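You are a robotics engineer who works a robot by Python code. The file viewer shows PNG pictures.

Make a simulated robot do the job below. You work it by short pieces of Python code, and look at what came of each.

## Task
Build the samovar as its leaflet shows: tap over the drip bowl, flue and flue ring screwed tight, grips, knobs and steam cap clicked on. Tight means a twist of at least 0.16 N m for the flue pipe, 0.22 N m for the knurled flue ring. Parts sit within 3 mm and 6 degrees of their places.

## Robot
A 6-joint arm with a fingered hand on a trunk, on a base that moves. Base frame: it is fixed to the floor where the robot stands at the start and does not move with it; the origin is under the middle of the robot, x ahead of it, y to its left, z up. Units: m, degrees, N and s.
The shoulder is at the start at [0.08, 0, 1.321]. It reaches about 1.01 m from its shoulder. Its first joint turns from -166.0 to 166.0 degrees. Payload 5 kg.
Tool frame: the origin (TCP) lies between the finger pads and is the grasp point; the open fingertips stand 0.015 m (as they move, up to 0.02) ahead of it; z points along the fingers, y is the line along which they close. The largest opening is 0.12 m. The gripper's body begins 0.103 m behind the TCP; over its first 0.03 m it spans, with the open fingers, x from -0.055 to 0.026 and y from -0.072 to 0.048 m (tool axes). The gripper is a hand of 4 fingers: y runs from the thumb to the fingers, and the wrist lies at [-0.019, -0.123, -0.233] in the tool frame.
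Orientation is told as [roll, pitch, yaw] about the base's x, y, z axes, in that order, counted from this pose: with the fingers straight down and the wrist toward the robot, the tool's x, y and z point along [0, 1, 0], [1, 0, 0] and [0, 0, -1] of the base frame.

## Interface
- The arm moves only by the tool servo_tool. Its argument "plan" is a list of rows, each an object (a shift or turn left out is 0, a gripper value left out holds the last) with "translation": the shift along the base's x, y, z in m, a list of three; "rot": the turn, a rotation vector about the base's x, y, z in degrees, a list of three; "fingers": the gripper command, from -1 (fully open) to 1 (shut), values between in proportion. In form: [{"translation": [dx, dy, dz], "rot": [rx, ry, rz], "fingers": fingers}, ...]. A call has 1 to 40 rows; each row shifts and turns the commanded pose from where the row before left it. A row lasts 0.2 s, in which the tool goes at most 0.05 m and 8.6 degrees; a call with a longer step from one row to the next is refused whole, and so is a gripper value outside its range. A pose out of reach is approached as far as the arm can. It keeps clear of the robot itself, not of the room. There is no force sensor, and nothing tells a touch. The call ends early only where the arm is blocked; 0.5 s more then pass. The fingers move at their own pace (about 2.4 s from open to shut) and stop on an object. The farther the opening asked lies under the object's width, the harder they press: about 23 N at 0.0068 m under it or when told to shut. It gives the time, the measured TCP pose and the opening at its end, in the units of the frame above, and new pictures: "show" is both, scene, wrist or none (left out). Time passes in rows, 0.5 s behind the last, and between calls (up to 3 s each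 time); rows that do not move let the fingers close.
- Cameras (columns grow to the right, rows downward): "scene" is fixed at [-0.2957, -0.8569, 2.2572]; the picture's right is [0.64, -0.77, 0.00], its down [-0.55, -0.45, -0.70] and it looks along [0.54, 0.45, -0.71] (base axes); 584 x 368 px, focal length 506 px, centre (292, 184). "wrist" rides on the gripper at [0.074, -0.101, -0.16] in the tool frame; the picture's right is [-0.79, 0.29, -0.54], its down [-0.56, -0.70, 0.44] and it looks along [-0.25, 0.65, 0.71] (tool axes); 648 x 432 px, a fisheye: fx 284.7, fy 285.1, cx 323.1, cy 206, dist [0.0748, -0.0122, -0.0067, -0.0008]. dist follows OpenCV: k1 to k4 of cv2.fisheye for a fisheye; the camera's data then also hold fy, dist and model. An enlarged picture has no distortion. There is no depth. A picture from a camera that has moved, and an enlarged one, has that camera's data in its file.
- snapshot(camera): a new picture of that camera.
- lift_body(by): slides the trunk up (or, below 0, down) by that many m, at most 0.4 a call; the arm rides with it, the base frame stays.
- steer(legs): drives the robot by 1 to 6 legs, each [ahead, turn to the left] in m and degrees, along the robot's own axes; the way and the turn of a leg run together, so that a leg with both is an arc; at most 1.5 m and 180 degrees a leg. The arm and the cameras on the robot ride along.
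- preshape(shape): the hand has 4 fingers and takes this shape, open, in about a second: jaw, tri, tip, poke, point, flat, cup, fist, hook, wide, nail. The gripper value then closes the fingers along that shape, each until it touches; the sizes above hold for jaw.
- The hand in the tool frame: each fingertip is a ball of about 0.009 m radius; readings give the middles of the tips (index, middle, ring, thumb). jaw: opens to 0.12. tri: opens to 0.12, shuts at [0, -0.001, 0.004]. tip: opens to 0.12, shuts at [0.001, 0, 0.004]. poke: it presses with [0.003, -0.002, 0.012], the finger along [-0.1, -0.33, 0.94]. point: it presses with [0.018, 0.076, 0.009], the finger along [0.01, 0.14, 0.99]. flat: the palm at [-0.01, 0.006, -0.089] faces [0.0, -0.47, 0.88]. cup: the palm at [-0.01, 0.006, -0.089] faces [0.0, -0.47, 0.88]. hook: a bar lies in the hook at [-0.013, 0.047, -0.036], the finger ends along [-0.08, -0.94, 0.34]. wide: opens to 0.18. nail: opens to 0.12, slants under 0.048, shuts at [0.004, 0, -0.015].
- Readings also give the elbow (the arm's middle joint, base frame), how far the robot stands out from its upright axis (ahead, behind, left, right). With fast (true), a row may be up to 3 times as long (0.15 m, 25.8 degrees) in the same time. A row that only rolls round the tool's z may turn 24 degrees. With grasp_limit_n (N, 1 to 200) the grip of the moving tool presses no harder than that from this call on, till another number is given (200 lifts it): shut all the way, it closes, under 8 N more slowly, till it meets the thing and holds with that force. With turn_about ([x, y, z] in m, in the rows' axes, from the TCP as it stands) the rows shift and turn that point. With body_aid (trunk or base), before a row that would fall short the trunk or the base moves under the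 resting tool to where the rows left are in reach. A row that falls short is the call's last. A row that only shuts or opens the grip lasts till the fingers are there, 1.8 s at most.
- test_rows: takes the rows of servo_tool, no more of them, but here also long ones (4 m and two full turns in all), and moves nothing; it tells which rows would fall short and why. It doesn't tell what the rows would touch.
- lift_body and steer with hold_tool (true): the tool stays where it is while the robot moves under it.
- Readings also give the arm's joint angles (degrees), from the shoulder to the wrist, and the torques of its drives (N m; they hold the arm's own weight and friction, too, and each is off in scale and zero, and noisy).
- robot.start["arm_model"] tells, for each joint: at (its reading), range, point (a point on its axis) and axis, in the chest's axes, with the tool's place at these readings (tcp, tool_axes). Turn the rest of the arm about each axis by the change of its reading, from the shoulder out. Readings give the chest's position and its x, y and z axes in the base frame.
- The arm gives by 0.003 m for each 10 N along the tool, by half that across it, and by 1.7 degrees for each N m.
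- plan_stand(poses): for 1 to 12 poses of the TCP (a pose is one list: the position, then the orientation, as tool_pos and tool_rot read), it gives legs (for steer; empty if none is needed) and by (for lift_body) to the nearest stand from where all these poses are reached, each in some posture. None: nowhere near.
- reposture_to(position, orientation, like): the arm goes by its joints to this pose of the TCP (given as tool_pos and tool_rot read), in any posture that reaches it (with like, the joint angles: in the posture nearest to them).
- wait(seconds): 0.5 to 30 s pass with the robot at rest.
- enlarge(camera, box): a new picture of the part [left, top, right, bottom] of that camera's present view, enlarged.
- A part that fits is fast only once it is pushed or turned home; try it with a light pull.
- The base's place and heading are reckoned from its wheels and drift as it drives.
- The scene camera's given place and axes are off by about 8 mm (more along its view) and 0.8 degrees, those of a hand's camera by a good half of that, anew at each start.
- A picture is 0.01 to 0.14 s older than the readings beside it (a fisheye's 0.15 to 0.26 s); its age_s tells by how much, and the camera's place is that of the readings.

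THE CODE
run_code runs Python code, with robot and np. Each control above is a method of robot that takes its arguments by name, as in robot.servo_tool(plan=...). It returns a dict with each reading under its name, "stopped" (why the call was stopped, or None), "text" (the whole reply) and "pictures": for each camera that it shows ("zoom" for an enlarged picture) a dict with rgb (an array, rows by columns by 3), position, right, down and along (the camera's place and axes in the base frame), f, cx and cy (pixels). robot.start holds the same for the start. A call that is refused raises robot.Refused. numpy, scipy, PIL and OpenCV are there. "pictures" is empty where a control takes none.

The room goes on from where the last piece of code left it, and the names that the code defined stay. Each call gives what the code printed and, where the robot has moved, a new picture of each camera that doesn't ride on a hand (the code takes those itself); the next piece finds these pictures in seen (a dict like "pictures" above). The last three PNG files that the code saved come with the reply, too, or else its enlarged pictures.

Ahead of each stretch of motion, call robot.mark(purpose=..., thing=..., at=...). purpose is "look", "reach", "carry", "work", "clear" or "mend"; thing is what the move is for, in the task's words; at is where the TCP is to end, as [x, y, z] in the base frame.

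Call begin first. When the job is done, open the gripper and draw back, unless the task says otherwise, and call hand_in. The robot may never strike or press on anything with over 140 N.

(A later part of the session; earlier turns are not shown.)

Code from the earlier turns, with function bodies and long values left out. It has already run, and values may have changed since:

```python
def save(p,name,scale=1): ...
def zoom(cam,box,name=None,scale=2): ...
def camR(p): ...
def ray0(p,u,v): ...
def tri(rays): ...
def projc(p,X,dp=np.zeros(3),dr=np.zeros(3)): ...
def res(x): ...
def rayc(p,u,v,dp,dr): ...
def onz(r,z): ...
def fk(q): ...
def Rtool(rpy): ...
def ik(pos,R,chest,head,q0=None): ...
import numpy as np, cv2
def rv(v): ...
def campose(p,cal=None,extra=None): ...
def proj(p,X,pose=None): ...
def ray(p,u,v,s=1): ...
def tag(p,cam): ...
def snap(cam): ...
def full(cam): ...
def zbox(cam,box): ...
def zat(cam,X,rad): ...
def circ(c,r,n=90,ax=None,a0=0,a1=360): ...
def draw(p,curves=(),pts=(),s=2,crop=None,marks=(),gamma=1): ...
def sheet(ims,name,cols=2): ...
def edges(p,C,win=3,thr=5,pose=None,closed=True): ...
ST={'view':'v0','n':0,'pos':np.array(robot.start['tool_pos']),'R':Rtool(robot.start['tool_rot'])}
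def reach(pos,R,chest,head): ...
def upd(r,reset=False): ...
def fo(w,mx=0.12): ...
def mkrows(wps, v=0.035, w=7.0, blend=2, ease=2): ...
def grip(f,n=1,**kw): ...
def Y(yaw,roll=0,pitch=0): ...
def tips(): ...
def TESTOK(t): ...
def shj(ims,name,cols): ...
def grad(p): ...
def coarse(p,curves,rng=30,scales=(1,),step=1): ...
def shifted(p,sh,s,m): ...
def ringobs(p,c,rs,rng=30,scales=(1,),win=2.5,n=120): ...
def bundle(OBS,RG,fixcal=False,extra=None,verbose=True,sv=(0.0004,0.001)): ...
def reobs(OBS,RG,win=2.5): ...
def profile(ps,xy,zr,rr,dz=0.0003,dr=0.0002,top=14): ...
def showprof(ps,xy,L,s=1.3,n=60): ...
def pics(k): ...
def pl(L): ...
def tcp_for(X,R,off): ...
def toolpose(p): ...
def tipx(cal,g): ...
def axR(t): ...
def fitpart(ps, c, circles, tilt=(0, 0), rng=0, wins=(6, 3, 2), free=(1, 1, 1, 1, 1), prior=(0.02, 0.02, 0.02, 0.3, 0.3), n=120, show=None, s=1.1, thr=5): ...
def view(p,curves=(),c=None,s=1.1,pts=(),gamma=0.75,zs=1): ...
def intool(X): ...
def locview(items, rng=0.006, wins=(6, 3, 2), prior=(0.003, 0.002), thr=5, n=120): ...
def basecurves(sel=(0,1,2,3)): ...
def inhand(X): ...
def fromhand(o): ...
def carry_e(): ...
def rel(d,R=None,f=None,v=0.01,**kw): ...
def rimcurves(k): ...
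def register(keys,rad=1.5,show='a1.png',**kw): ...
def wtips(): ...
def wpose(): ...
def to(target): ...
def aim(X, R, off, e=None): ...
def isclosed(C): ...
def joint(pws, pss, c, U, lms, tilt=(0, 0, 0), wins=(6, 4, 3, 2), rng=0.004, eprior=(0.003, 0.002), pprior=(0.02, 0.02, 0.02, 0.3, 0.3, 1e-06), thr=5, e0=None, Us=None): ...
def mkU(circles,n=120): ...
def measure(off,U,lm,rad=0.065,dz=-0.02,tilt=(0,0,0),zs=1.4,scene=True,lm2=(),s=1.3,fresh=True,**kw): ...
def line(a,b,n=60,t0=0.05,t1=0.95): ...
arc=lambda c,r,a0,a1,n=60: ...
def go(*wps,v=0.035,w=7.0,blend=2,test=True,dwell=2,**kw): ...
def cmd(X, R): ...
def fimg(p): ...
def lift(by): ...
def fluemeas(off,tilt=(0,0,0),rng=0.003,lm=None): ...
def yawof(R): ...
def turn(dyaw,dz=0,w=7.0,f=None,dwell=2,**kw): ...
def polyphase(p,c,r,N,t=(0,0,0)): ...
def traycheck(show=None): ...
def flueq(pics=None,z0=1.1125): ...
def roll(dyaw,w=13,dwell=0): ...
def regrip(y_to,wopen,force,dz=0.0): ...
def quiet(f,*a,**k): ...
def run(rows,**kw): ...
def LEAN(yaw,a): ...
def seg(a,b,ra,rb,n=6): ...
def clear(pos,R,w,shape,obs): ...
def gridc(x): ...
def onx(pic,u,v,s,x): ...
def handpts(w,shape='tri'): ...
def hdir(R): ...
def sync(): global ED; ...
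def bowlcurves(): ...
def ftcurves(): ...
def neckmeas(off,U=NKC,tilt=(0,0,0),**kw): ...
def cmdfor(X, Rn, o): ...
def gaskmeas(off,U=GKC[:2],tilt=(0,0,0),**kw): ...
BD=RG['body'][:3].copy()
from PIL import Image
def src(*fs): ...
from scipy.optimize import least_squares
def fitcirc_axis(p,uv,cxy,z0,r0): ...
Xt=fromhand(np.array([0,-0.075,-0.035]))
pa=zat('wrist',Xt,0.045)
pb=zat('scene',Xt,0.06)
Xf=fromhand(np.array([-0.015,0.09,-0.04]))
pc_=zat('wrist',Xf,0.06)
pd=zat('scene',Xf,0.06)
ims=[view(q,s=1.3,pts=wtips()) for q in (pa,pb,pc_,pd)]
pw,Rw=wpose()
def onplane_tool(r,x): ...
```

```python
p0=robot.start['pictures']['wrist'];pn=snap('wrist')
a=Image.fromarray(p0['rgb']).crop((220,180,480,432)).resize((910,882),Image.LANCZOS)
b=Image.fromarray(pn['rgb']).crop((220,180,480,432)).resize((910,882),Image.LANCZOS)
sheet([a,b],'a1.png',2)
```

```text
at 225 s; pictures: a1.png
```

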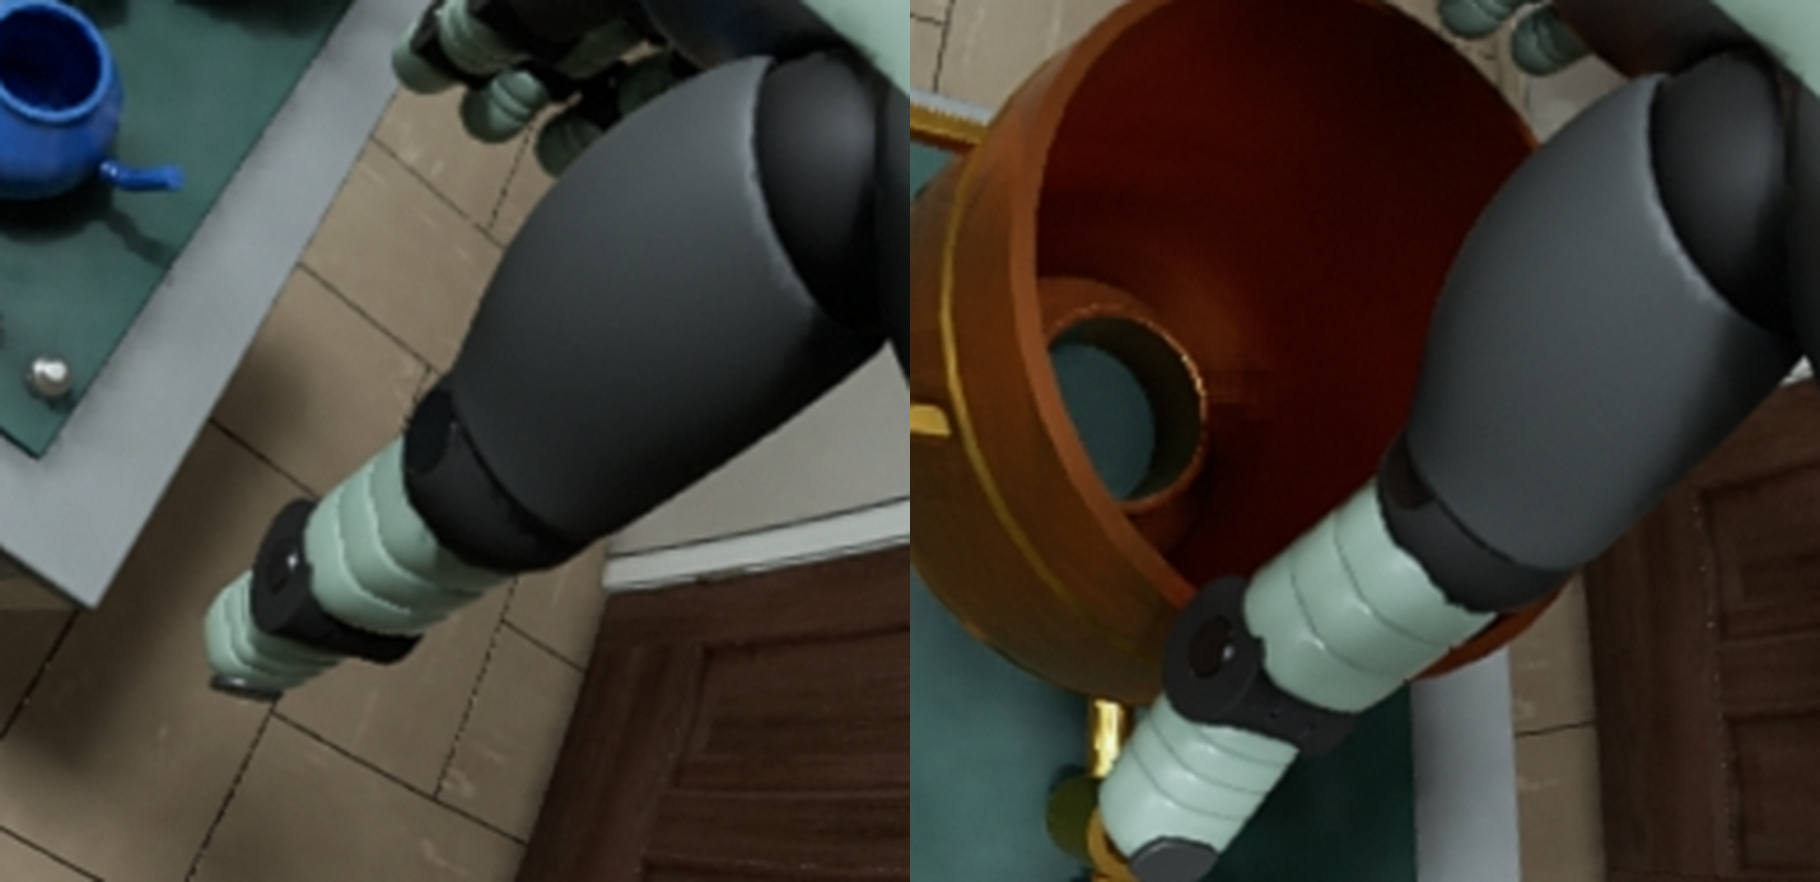

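```python
for uv in [(300.3,342.3),(306,364.3),(220+433/3.5,180+437/3.5),(220+(1408-910)/3.5,180+480/3.5)]:
    print(uv,[onplane_tool(ray(pn,*uv),x) for x in (0.010,0.012)])
```

```text
(300.3, 342.3) [array([ 0.01  , -0.0635, -0.0201]), array([ 0.012 , -0.0647, -0.0243])]
(306, 364.3) [array([ 0.01  , -0.0762, -0.0346]), array([ 0.012 , -0.077 , -0.0384])]
(343.7142857142857, 304.8571428571429) [array([ 0.01  , -0.0465, -0.0518]), array([ 0.012 , -0.0481, -0.055 ])]
(362.2857142857143, 317.1428571428571) [array([ 0.01  , -0.0559, -0.0689]), array([ 0.012 , -0.0573, -0.0717])]
at 225 s; pictures: none, as the robot has not moved
```

```python
for a in (4,-4): print(a,LEAN(-28,a)[:,1])
a_=4 if LEAN(-28,4)[2,1]<0 else -4
Rg=LEAN(-28,a_)
pg2=tcp_for(BD,Rg,[-0.007,0.0125,-0.021])
print(pg2)
robot.mark(purpose='reach',thing='body',at=[float(x) for x in pg2])
r=go((to(pg2),Rg,-1),v=0.01,w=2.5,dwell=2)
it=register(['body'],rad=1.25,rng=0.003)
T=wtips();print(r['fingertips'],T,np.hypot(*(T[:,:2]-BD[:2]).T),inhand(BD))
```

```text
4 [ 0.8829 -0.4695  0.    ]
-4 [ 0.8829 -0.4695  0.    ]
[ 0.8631 -0.4023  0.9568]
[v88] t=226.3 pos [0.861, -0.4036, 0.9593] rot [-3.9, 0.1, -28.2] open 0.18 | dev mm [ 0.8 -0.3  1.8] deg [ 0.1  0.  -0.2] | q [66.8, 40.5, 0.0, 57.1, 6.1, -61.0, -16.5] tq [-1.08, 25.6, -0.89, 12.01, 0.53, 1.61, 0.09]  
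view v88 mm [ 2.5  2.7 -2.5] deg [0.01 0.   0.  ] +- [0.2 0.2 0.3] [71, 73]
hand at [ 0.8627 -0.4015  0.9566]
[[0.008, 0.0986, -0.0203], [-0.0152, 0.099, -0.0177], [-0.0357, 0.0988, -0.0231], [-0.0003, -0.1012, -0.0194]] [[ 0.9541 -0.4399  0.9762]
 [ 0.9434 -0.4606  0.9752]
 [ 0.9337 -0.4782  0.9819]
 [ 0.774  -0.3528  0.976 ]] [0.0867 0.0861 0.0901 0.1146] [-0.0075  0.0132 -0.0212]
at 226 s; pictures: scene, a1.png
```

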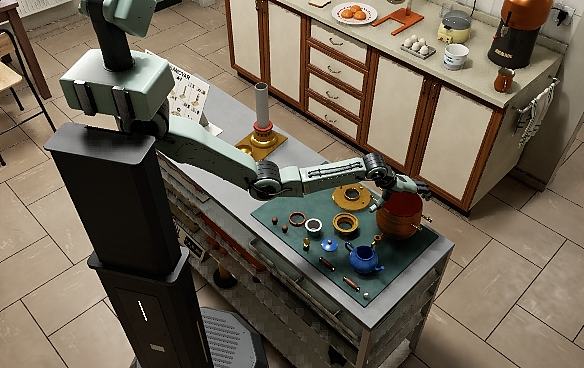

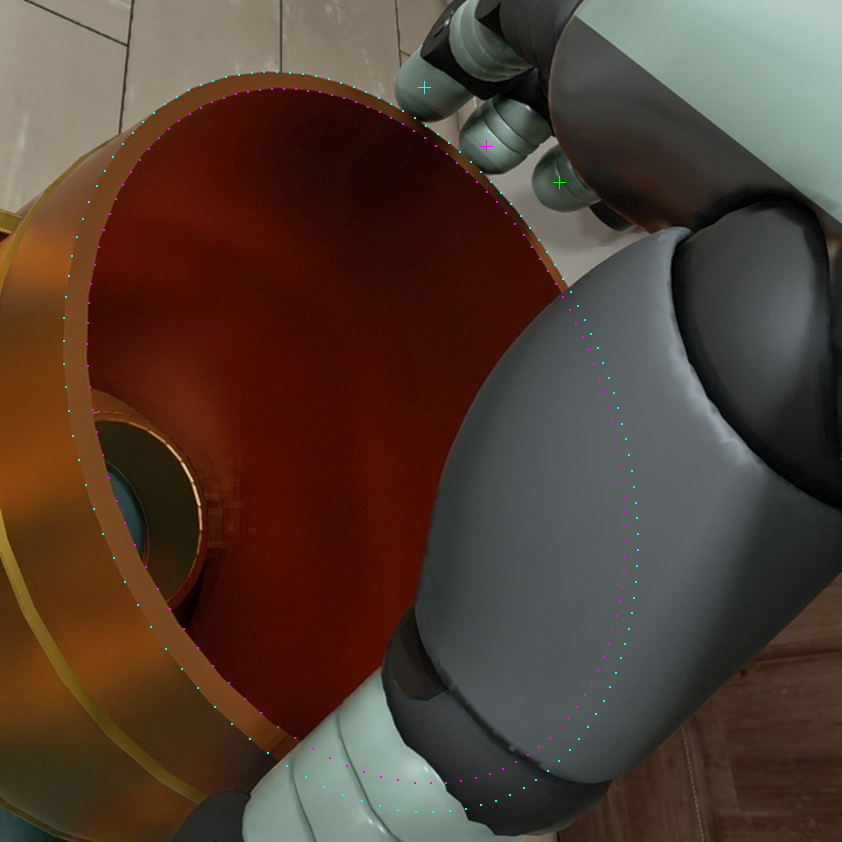

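```python
def LEANX(yaw,a):  # finger side down by a degrees
    R=Y(yaw);Rn=rv(np.radians(a)*R[:,0])@R
    return Rn if Rn[2,1]*a<0 else rv(-np.radians(a)*R[:,0])@R
Rg=LEANX(-28,4);print(Rg)
pg2=tcp_for(BD,Rg,[-0.008,0.013,-0.0215])
robot.mark(purpose='reach',thing='body',at=[float(x) for x in pg2])
r=go((to(pg2),Rg,-1),v=0.01,w=2.5,dwell=2)
it=register(['body'],rad=1.25,rng=0.003)
T=wtips();print(r['fingertips'],T,np.hypot(*(T[:,:2]-BD[:2]).T),inhand(BD))
```

```text
[[ 0.4695  0.8808 -0.0616]
 [ 0.8829 -0.4683  0.0327]
 [-0.     -0.0698 -0.9976]]
[v89] t=227.8 pos [0.8616, -0.4013, 0.9615] rot [0.2, 4.0, -27.8] open 0.18 | dev mm [ 1.6 -0.3  2.9] deg [ 0.2 -0.1  0.2] | q [67.8, 44.4, 0.0, 51.1, 9.2, -63.6, -16.9] tq [0.26, 26.37, 0.23, 11.91, 0.64, 1.38, 0.05]  
view v89 mm [ 2.1  1.8 -2.1] deg [0.02 0.01 0.  ] +- [0.2 0.2 0.4] [70, 69]
hand at [ 0.8627 -0.3994  0.958 ]
[[0.008, 0.0986, -0.0203], [-0.0152, 0.099, -0.0177], [-0.0364, 0.1004, -0.0227], [-0.0003, -0.1012, -0.0194]] [[ 0.9546 -0.4392  0.9715]
 [ 0.9439 -0.4597  0.9688]
 [ 0.9355 -0.4793  0.9737]
 [ 0.7746 -0.353   0.9844]] [0.087  0.0861 0.0921 0.1141] [-0.0079  0.0128 -0.0212]
at 228 s; pictures: scene, a1.png
```

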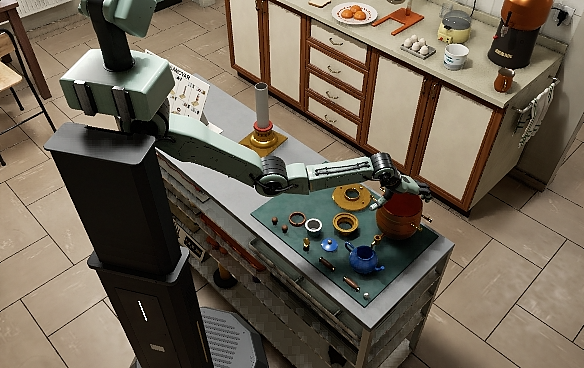

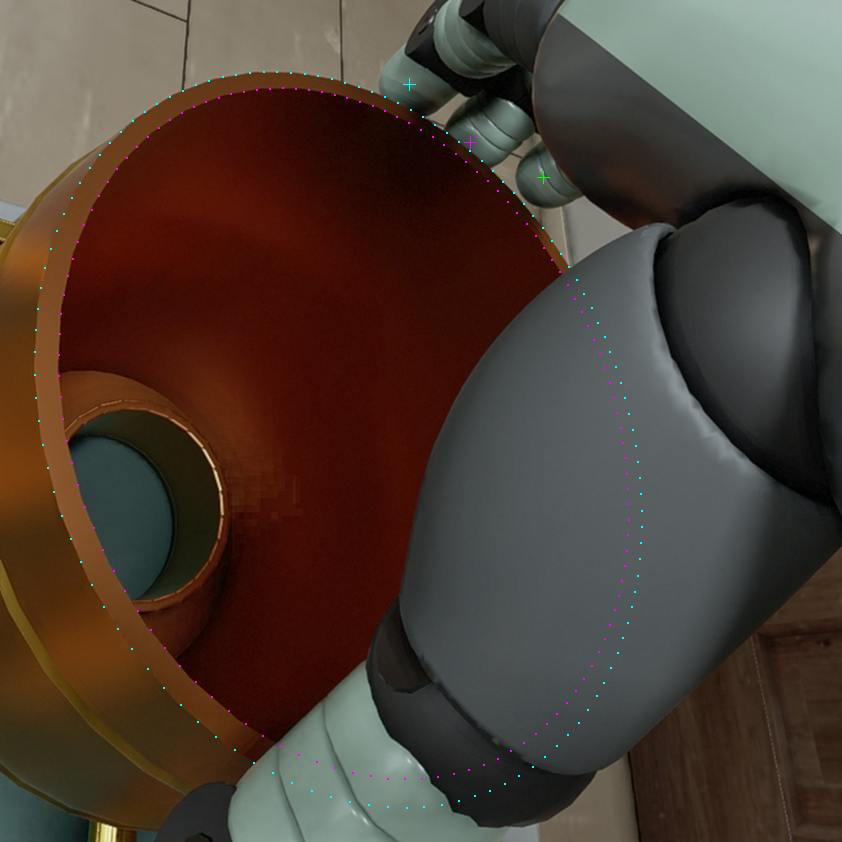

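```python
r=grip(1,grasp_limit_n=6)
print(r['fingertips'])
r=run([{'translation':[0,0,0]}]*3)
print(r['fingertips'])
carry_e()
c,t=measure(inhand(BD),[(0,0.072),(0,0.0679)],[],rad=0.095,dz=0,rng=0.008,scene=False)
T=wtips();print(T,np.hypot(*(T[:,:2]-BD[:2]).T))
sheet([view(zat('scene',[0.8716,-0.4131,0.93],0.14),[circ(BD,0.072)],s=1.3,pts=T),view(zat('wrist',fromhand(np.array([0,-0.06,-0.02])),0.05),s=1.3,pts=T)],'a2.png',2)
```

```text
[v90] t=233.0 pos [0.8616, -0.401, 0.9609] rot [0.1, 3.9, -28.0] open 0.1658 | dev mm [1.6 0.  2.3] deg [ 0.  -0.1 -0. ] | q [67.7, 44.4, 0.0, 51.0, 9.3, -63.5, -16.9] tq [0.04, 23.71, -0.85, 10.76, 0.41, 0.71, -0.08]  
[[0.0077, 0.0897, -0.0119], [-0.0137, 0.0928, -0.0129], [-0.0365, 0.0883, -0.012], [-0.0006, -0.0864, -0.0068]]
[v91] t=234.0 pos [0.8616, -0.401, 0.9609] rot [0.1, 3.9, -28.0] open 0.1658 | dev mm [1.6 0.  2.3] deg [ 0.  -0.1 -0. ] | q [67.7, 44.4, 0.0, 51.0, 9.3, -63.5, -16.9] tq [0.03, 25.0, -1.53, 11.49, 0.43, 0.73, -0.13]  
[[0.0077, 0.0897, -0.0119], [-0.0137, 0.0928, -0.0129], [-0.0365, 0.0883, -0.012], [-0.0006, -0.0864, -0.0068]]
joint c [ 0.8718 -0.4136  0.9788] rot [-0.1 -0.  -0. ] +- [3. 3. 3.] [0.3 0.4 0. ] | e [ 2.1  1.9 -2.1] [0.02 0.01 0.  ] [('wH', 64), ('wH', 71)]
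in hand [-0.008   0.011  -0.0212]
[[ 0.948  -0.4361  0.9642]
 [ 0.9408 -0.4565  0.965 ]
 [ 0.9261 -0.4745  0.9643]
 [ 0.7886 -0.361   0.971 ]] [0.0799 0.0817 0.0822 0.0979]
at 239 s; pictures: scene, a1.png, a2.png
```

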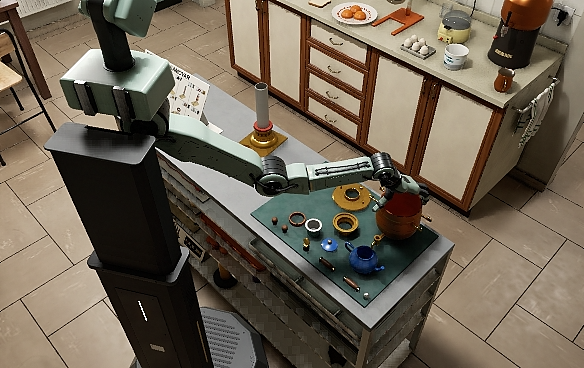

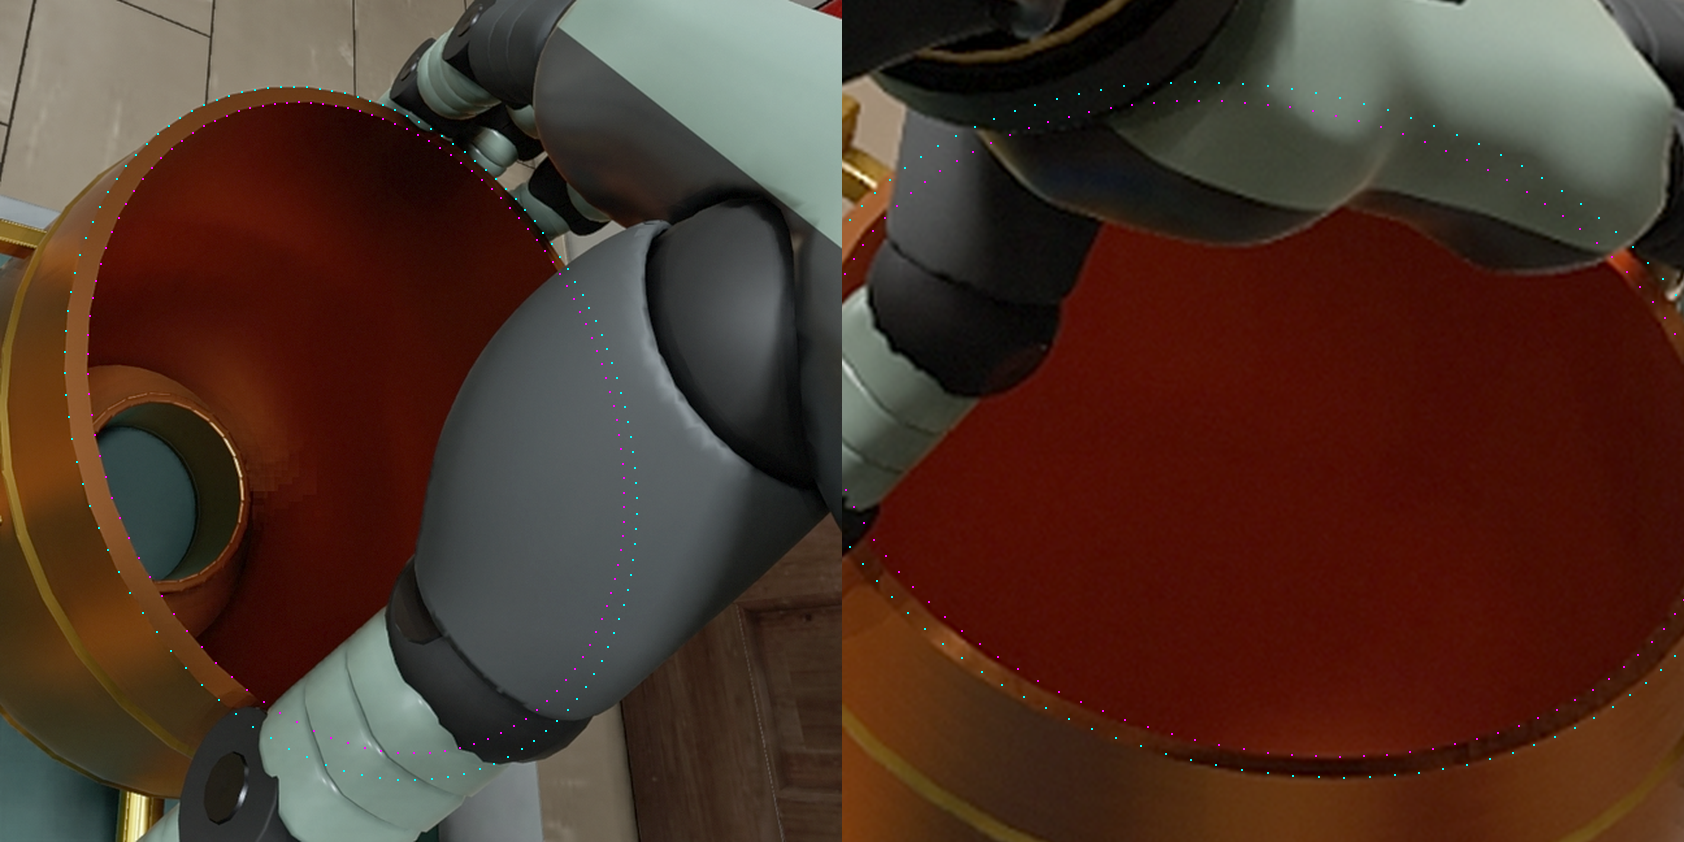

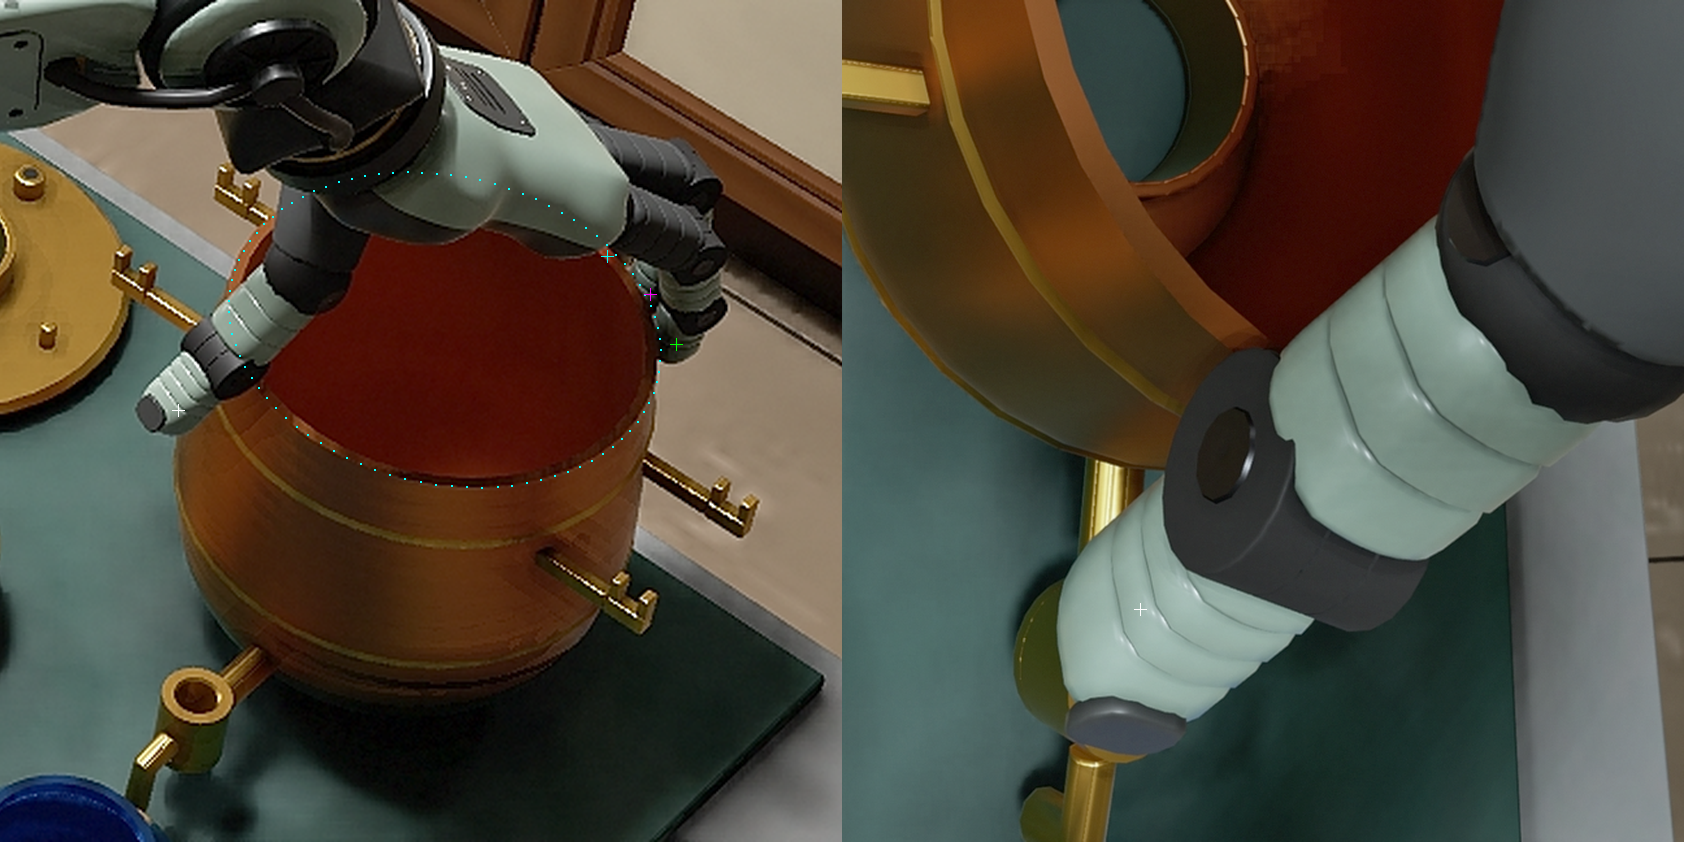

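```python
pw,Rw=wpose()
Xt=fromhand(np.array([0,-0.066,-0.02]))
pa=zat('wrist',Xt,0.03);pb=zat('scene',Xt,0.04)
sheet([view(q,[circ(BD,0.072,360)],s=1.3,pts=wtips(),gamma=0.6) for q in (pa,pb)],'a1.png',2)
print(r['text'])
```

```text
t: 234.0
tool_pos: [0.8616, -0.401, 0.9609]
tool_rot: [0.1, 3.9, -28.0]
opening: 0.1658
shape: wide
fingertips: [[0.0077, 0.0897, -0.0119], [-0.0137, 0.0928, -0.0129], [-0.0365, 0.0883, -0.012], [-0.0006, -0.0864, -0.0068]]
joint angles: [67.7, 44.4, 0.0, 51.0, 9.3, -63.5, -16.9]
joint torques: [0.03, 25.0, -1.53, 11.49, 0.43, 0.73, -0.13]
elbow: [0.5066, -0.1351, 1.2071]
joints allow a turn about the tool's z of: [70.0, -30.0]
trunk travel left (down, up): [-0.752, 0.088]
robot x, y, heading: [0.2071, 0.0472, 24.7]
stands out: [0.486, 0.296, 0.338, 0.79]
chest position: [0.208, 0.0455, 1.4728]
chest axes: [[0.9086, 0.4176, -0.0002], [-0.4176, 0.9086, 0.0004], [0.0004, -0.0003, 1.0]]
at 241 s; pictures: a1.png
```

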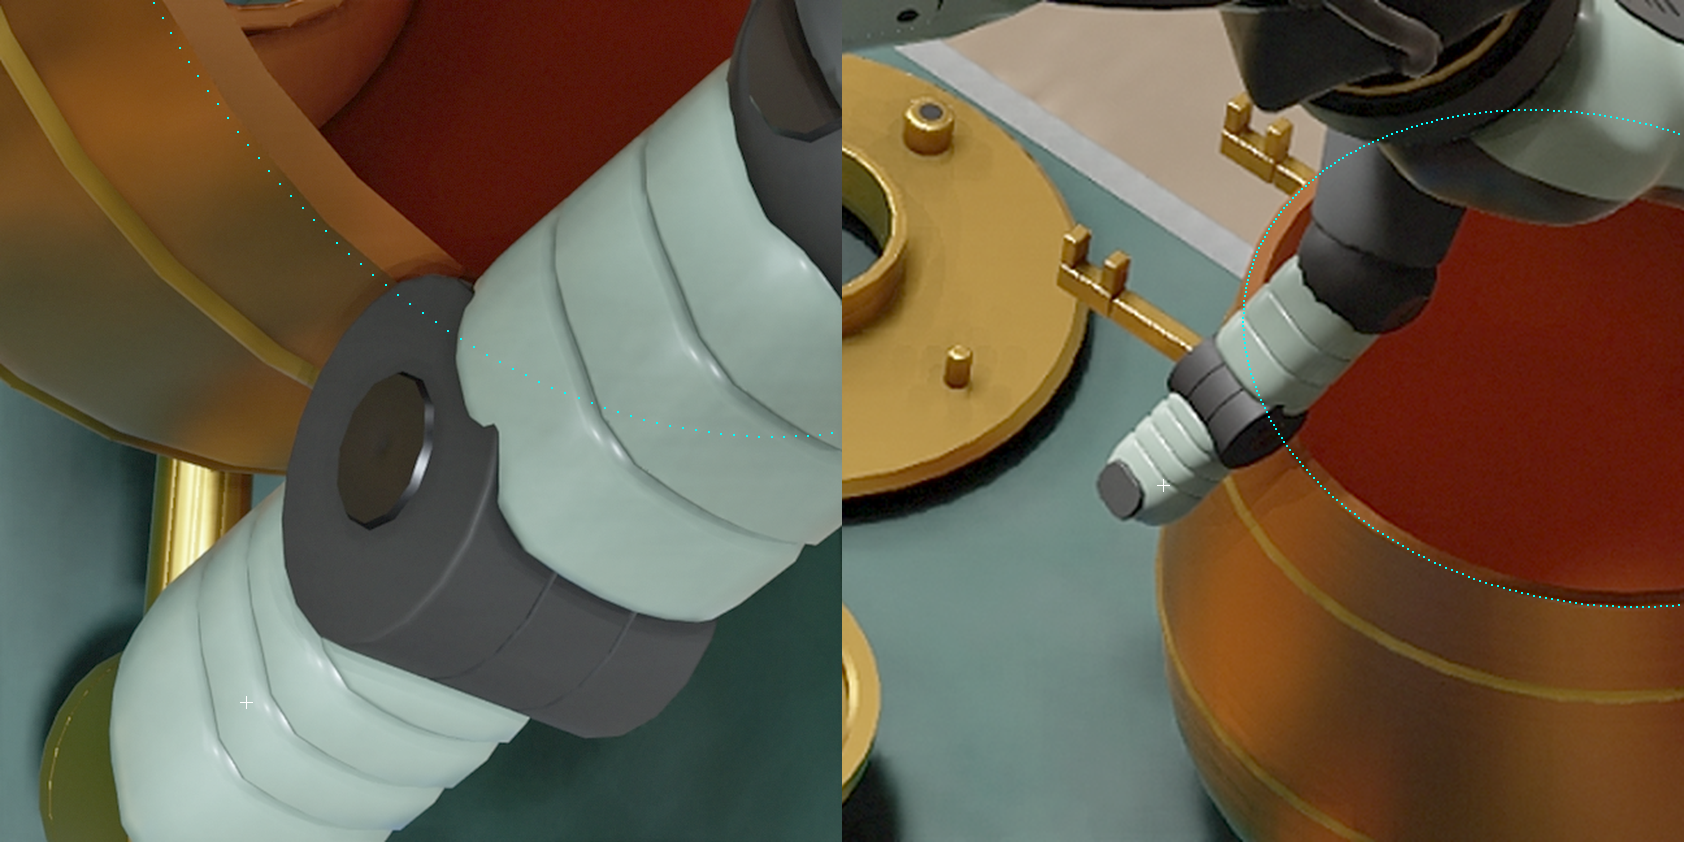

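```python
for h in (0.008,0.009,0.010,0.011,0.012,0.013):
    a=onplane_tool(ray(pa,385,450,1.3),h);b=onplane_tool(ray(pb,1273-842,441,1.3),-h)
    e1=onplane_tool(ray(pa,350,640,1.3),h-0.001);e2=onplane_tool(ray(pa,440,277,1.3),h-0.001)
    print(h,a,b,'drum r',np.linalg.norm(e1-e2)/2,(e1+e2)/2)
rim=np.array([inhand(x) for x in circ(BD,0.072,720)]);k=np.argmin(np.abs(rim[:,0])+10*(rim[:,1]>0));print('rim edge',rim[k])
```

```text
0.008 [ 0.008  -0.0737 -0.0317] [-0.008  -0.0173  0.1066] drum r 0.010937395626860608 [ 0.007  -0.0732 -0.0314]
0.009 [ 0.009  -0.0742 -0.0336] [-0.009  -0.0182  0.1051] drum r 0.010781383793714946 [ 0.008  -0.0736 -0.0332]
0.01 [ 0.01   -0.0746 -0.0355] [-0.01   -0.0192  0.1036] drum r 0.010625371960569289 [ 0.009  -0.074  -0.0351]
0.011 [ 0.011  -0.075  -0.0373] [-0.011  -0.0201  0.1022] drum r 0.010469360127423617 [ 0.01   -0.0744 -0.037 ]
0.012 [ 0.012  -0.0754 -0.0392] [-0.012  -0.0211  0.1007] drum r 0.010313348294277951 [ 0.011  -0.0749 -0.0388]
0.013 [ 0.013  -0.0758 -0.0411] [-0.013  -0.022   0.0993] drum r 0.010157336461132292 [ 0.012  -0.0753 -0.0407]
rim edge [-0.0001 -0.0609 -0.0158]
at 241 s; pictures: none, as the robot has not moved
```

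```python
def dist(r,X): o,d=r;return np.cross(X-o,d)
ra=ray(pa,385,450,1.3);rb=ray(pb,1273-842,441,1.3)
f=lambda x:np.r_[dist(ra,fromhand(np.array([x[0]+x[3],x[1],x[2]])))*3,dist(rb,fromhand(np.array([-x[0]+x[3],x[1],x[2]])))]
s=least_squares(f,[0.01,-0.075,-0.03,0]);print(s.x,s.fun)
# the tip as the scene camera sees it
rt=ray(pb,1143-842,487,1.3);print(Rw.T@dist(rt,wtips()[3]))
# silhouettes of the distal link in the wrist picture
for uv in [(280,500),(200,565),(130,640),(110,710)]:
    print(uv,onplane_tool(ray(pa,*uv,1.3),0.004))
```

```text
[ 0.0082 -0.0567  0.0457 -0.0413] [ 0.  0. -0.  0. -0.  0.]
[ 0.0445 -0.0646  0.0086]
(280, 500) [ 0.004  -0.0752 -0.0111]
(200, 565) [ 0.004  -0.0796 -0.0018]
(130, 640) [ 0.004  -0.0847  0.0056]
(110, 710) [ 0.004  -0.0891  0.0047]
at 241 s; pictures: none, as the robot has not moved
```

```python
def vray(p,u,v,s=1.3):
    H,W=p['rgb'].shape[:2];sc=648*s/H
    return ray(p,(u-324*s)/sc+W/2-0.5+0.5/sc,(v+0.5)/sc-0.5)
print(Rw.T@dist(vray(pb,1163-842,485),wtips()[3]),Rw.T@dist(vray(pa,246,702),wtips()[3]))
ra=vray(pa,385,450);rb=vray(pb,1273-842,441)
s=least_squares(f,[0.01,-0.075,-0.03,0]);print(s.x,s.fun)
f2=lambda x:f(np.r_[x,0]);s=least_squares(f2,[0.01,-0.075,-0.03]);print(s.x,s.fun)
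print(Rw.T@dist(vray(pb,1143-842,487),wtips()[3]))
```

```text
[ 0.      0.0003 -0.0002] [ 0.      0.0001 -0.    ]
[ 0.0114 -0.0736 -0.0308 -0.0038] [-0. -0.  0. -0. -0. -0.]
[ 0.0068 -0.0727 -0.0281] [-0.0013  0.0013 -0.0006 -0.0045  0.0016 -0.0033]
[ 0.0031  0.001  -0.003 ]
at 241 s; pictures: none, as the robot has not moved
```

```python
r=grip(1,n=2,grasp_limit_n=14)
print(r['fingertips'])
carry_e()
c,t=measure(inhand(BD),[(0,0.072),(0,0.0679)],[],rad=0.095,dz=0,rng=0.008,scene=False)
T=wtips();print(T,np.hypot(*(T[:,:2]-c[:2]).T))
pw,Rw=wpose()
pa=zat('wrist',fromhand(np.array([0,-0.066,-0.02])),0.035)
sheet([view(zat('scene',[0.8716,-0.4131,0.93],0.14),[circ(BD,0.072)],s=1.3,pts=T),view(pa,s=1.3,pts=T)],'a2.png',2)
```

```text
[v92] t=244.2 pos [0.863, -0.4019, 0.961] rot [0.1, 3.7, -27.9] open 0.1603 | dev mm [ 3.  -0.9  2.4] deg [-0.1 -0.3  0.1] | q [67.7, 44.3, 0.0, 51.2, 9.3, -63.5, -16.9] tq [0.35, 22.53, -0.94, 10.36, 0.14, 0.46, -0.09]  
[[0.0076, 0.086, -0.0084], [-0.0147, 0.0888, -0.0117], [-0.0359, 0.0864, -0.0112], [0.0006, -0.0746, -0.0021]]
joint c [ 0.8691 -0.4126  0.9777] rot [-0.1 -0.1 -0. ] +- [3. 3. 3.] [0.3 0.3 0. ] | e [ 2.2  1.8 -2.1] [0.02 0.01 0.  ] [('wH', 74), ('wH', 66)]
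in hand [-0.0083  0.0081 -0.0201]
[[ 0.9446 -0.4345  0.9611]
 [ 0.9368 -0.4556  0.9642]
 [ 0.9248 -0.4732  0.9638]
 [ 0.7994 -0.3655  0.965 ]] [0.0786 0.0802 0.0823 0.0842]
at 244 s; pictures: scene, a1.png, a2.png
```

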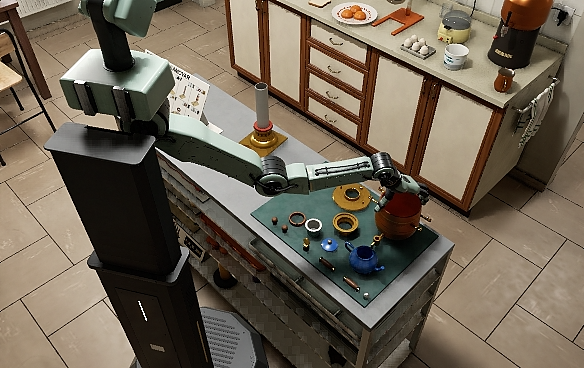

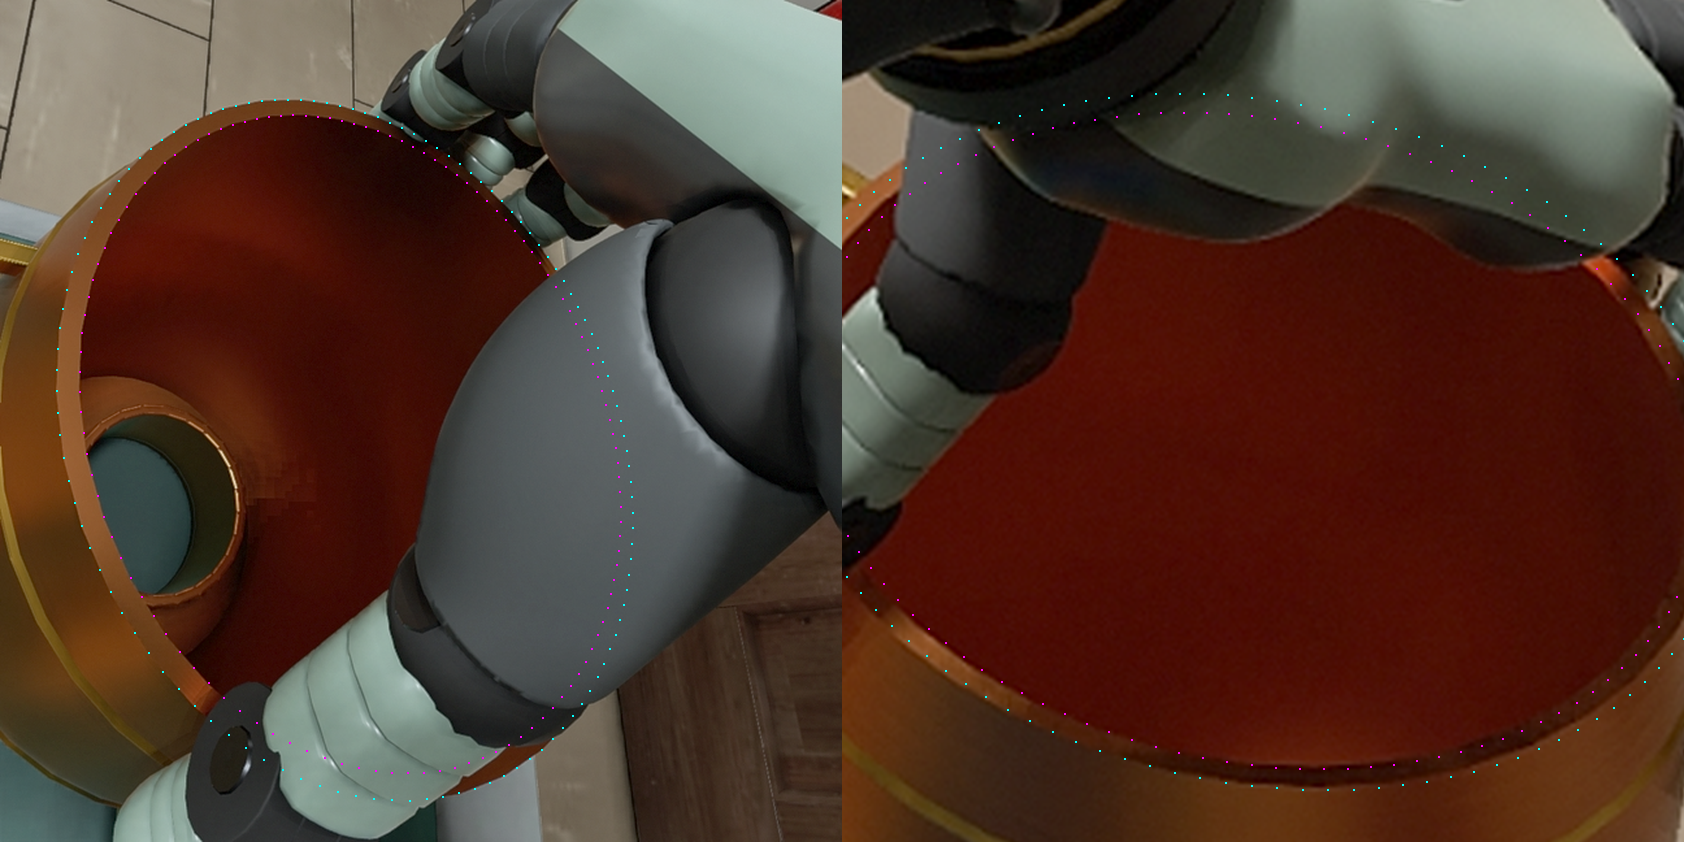

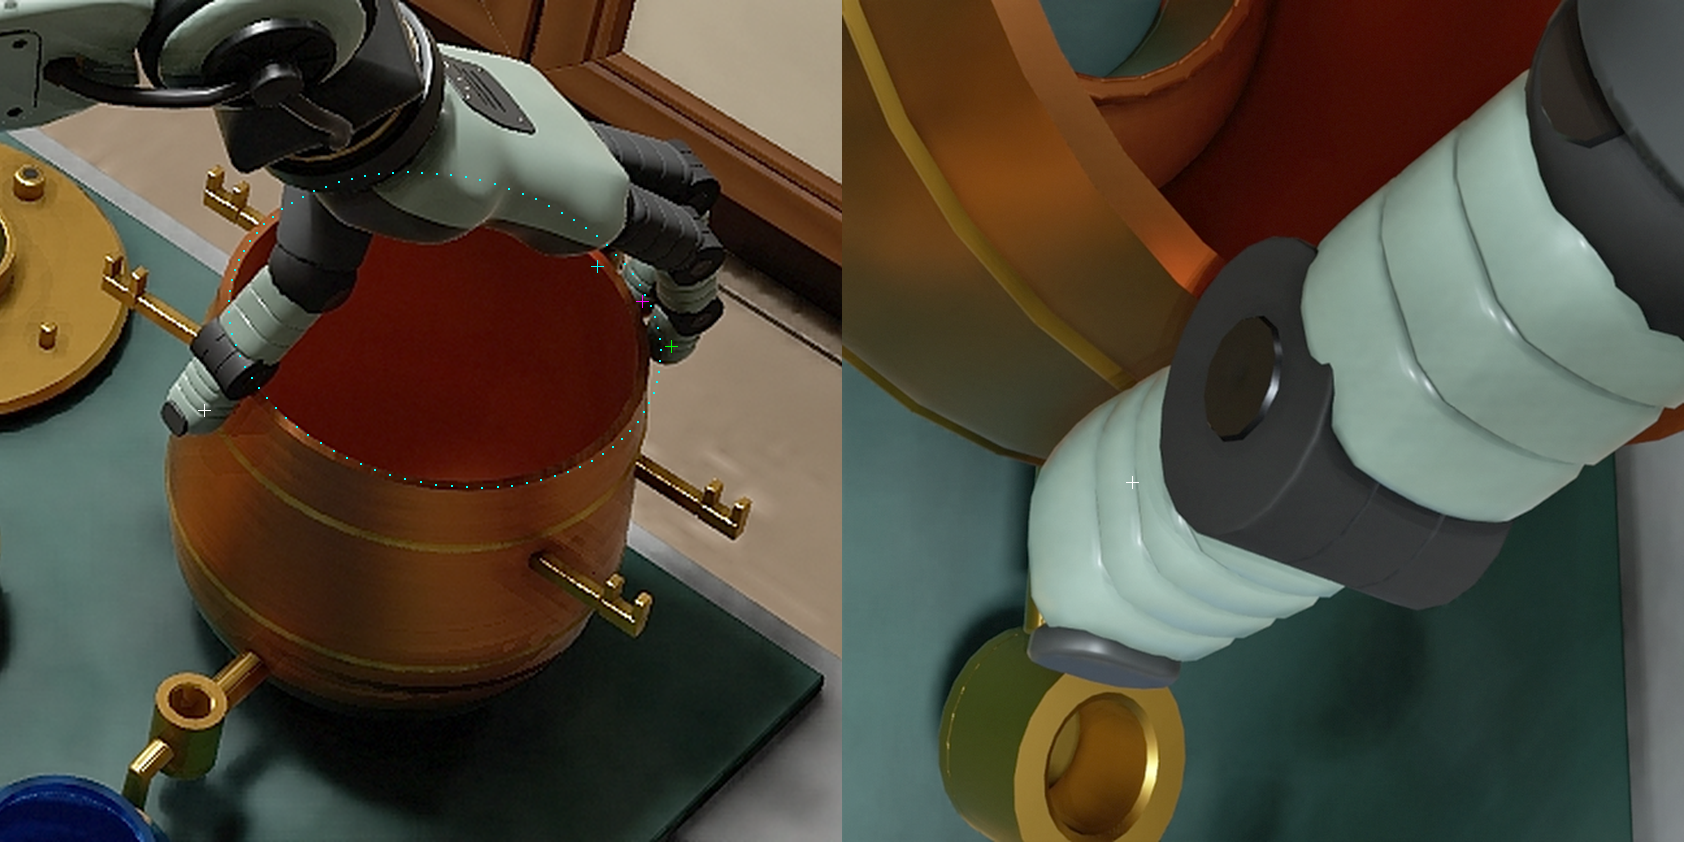

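```python
r=grip(1,n=1,grasp_limit_n=40)
print(r['fingertips'])
robot.mark(purpose='carry',thing='body',at=[0.9413,0.2958,1.045])
r=go((ST['cp']+[0,0,0.016],ST['cR'],None),v=0.005,dwell=3)
print(r['fingertips'])
carry_e()
UB=[(0,0.072),(0,0.0679),(0.864-0.9782,0.0298),(0.864-0.9782,0.0269)]
c,t=measure(np.array([-0.0083,0.0081,-0.0201]),UB,[],rad=0.095,dz=0,rng=0.008,scene=False)
T=wtips();print(T,np.hypot(*(T[:,:2]-c[:2]).T))
sheet([view(zat('scene',[0.8716,-0.4131,0.93],0.14),[circ(c,0.072)],s=1.3,pts=T)],'a2.png',1)
```

```text
[v93] t=244.9 pos [0.8635, -0.4013, 0.9627] rot [0.0, 3.3, -27.8] open 0.1544 | dev mm [ 3.5 -0.3  4.1] deg [-0.3 -0.6  0.2] | q [67.8, 44.1, 0.0, 51.7, 9.4, -63.3, -17.0] tq [1.05, 22.85, -1.3, 10.42, 0.05, 0.17, -0.13]  
[[0.0077, 0.085, -0.0086], [-0.0143, 0.088, -0.0094], [-0.0358, 0.0828, -0.0101], [-0.0004, -0.0721, -0.0006]]
[v94] t=247.4 pos [0.8614, -0.4006, 0.9768] rot [0.1, 3.9, -27.9] open 0.1515 | dev mm [1.4 0.4 2.2] deg [ 0.  -0.1  0.1] | q [67.8, 44.1, 0.0, 54.3, 9.1, -66.6, -16.4] tq [-0.56, 31.57, -1.24, 14.87, 0.83, 2.1, 0.07]  
[[0.008, 0.083, -0.0064], [-0.0136, 0.0854, -0.0082], [-0.0356, 0.0825, -0.0077], [0.0013, -0.0721, -0.0017]]
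joint c [ 0.8656 -0.4035  0.9915] rot [2.2 0.7 0. ] +- [3. 3. 3.] [0.2 0.2 0. ] | e [ 2.2  1.7 -2.1] [0.02 0.01 0.  ] [('wH', 16), ('wH', 20), ('wH', 40), ('wH', 59)]
in hand [-0.0019  0.0035 -0.0193]
[[ 0.9396 -0.4315  0.9732]
 [ 0.9316 -0.4518  0.9748]
 [ 0.9187 -0.4698  0.9744]
 [ 0.7995 -0.3647  0.9791]] [0.0791 0.0818 0.085  0.0767]
at 247 s; pictures: scene, a1.png, a2.png
```

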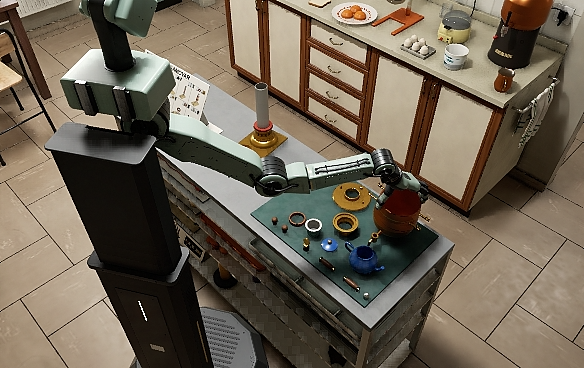

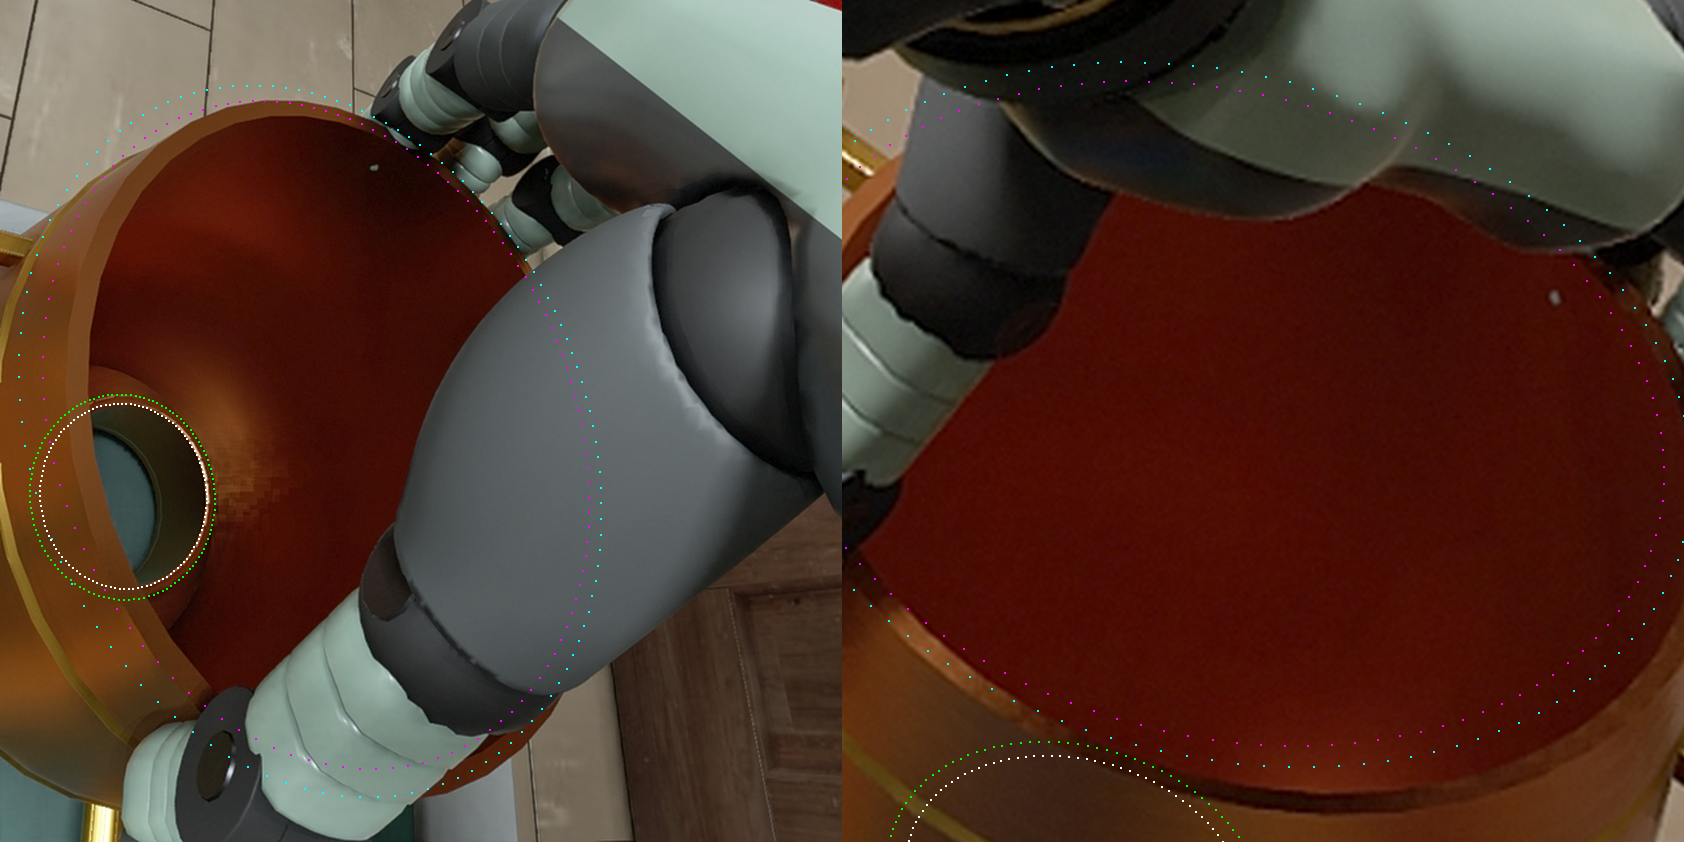

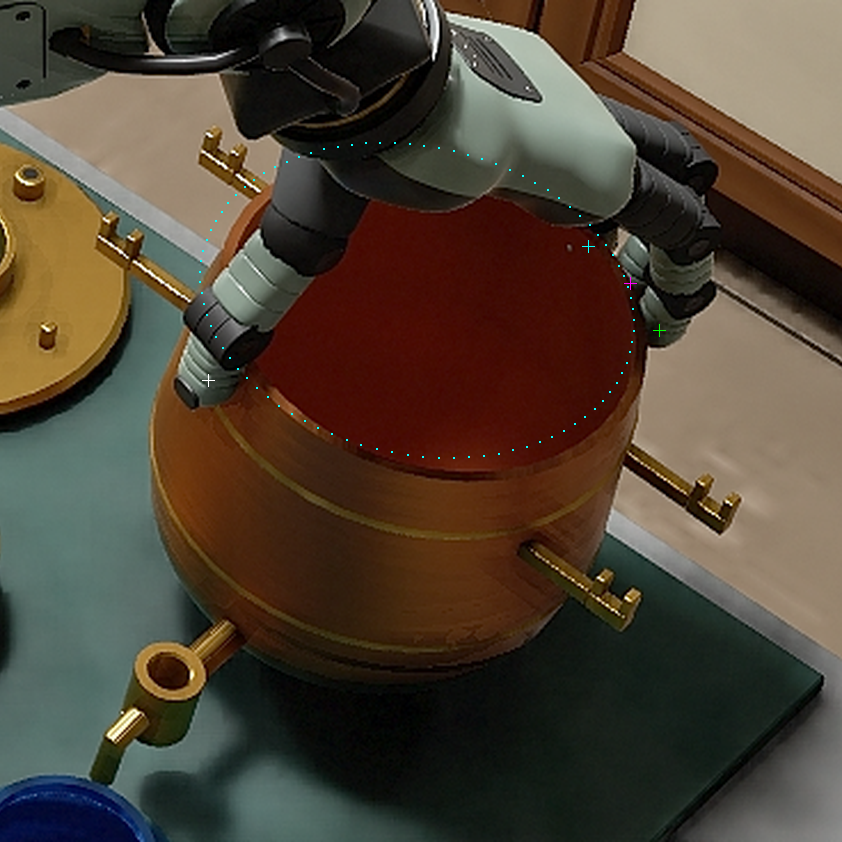

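```python
pw_=zat('wrist',fromhand(np.array([-0.008,0.006,-0.02])),0.095)
ps_=zat('scene',[0.8716,-0.4131,0.93],0.14)
sheet([view(pw_,s=1.5),view(ps_,s=1.5)],'a1.png',2)
```

```text
at 247 s; pictures: a1.png
```

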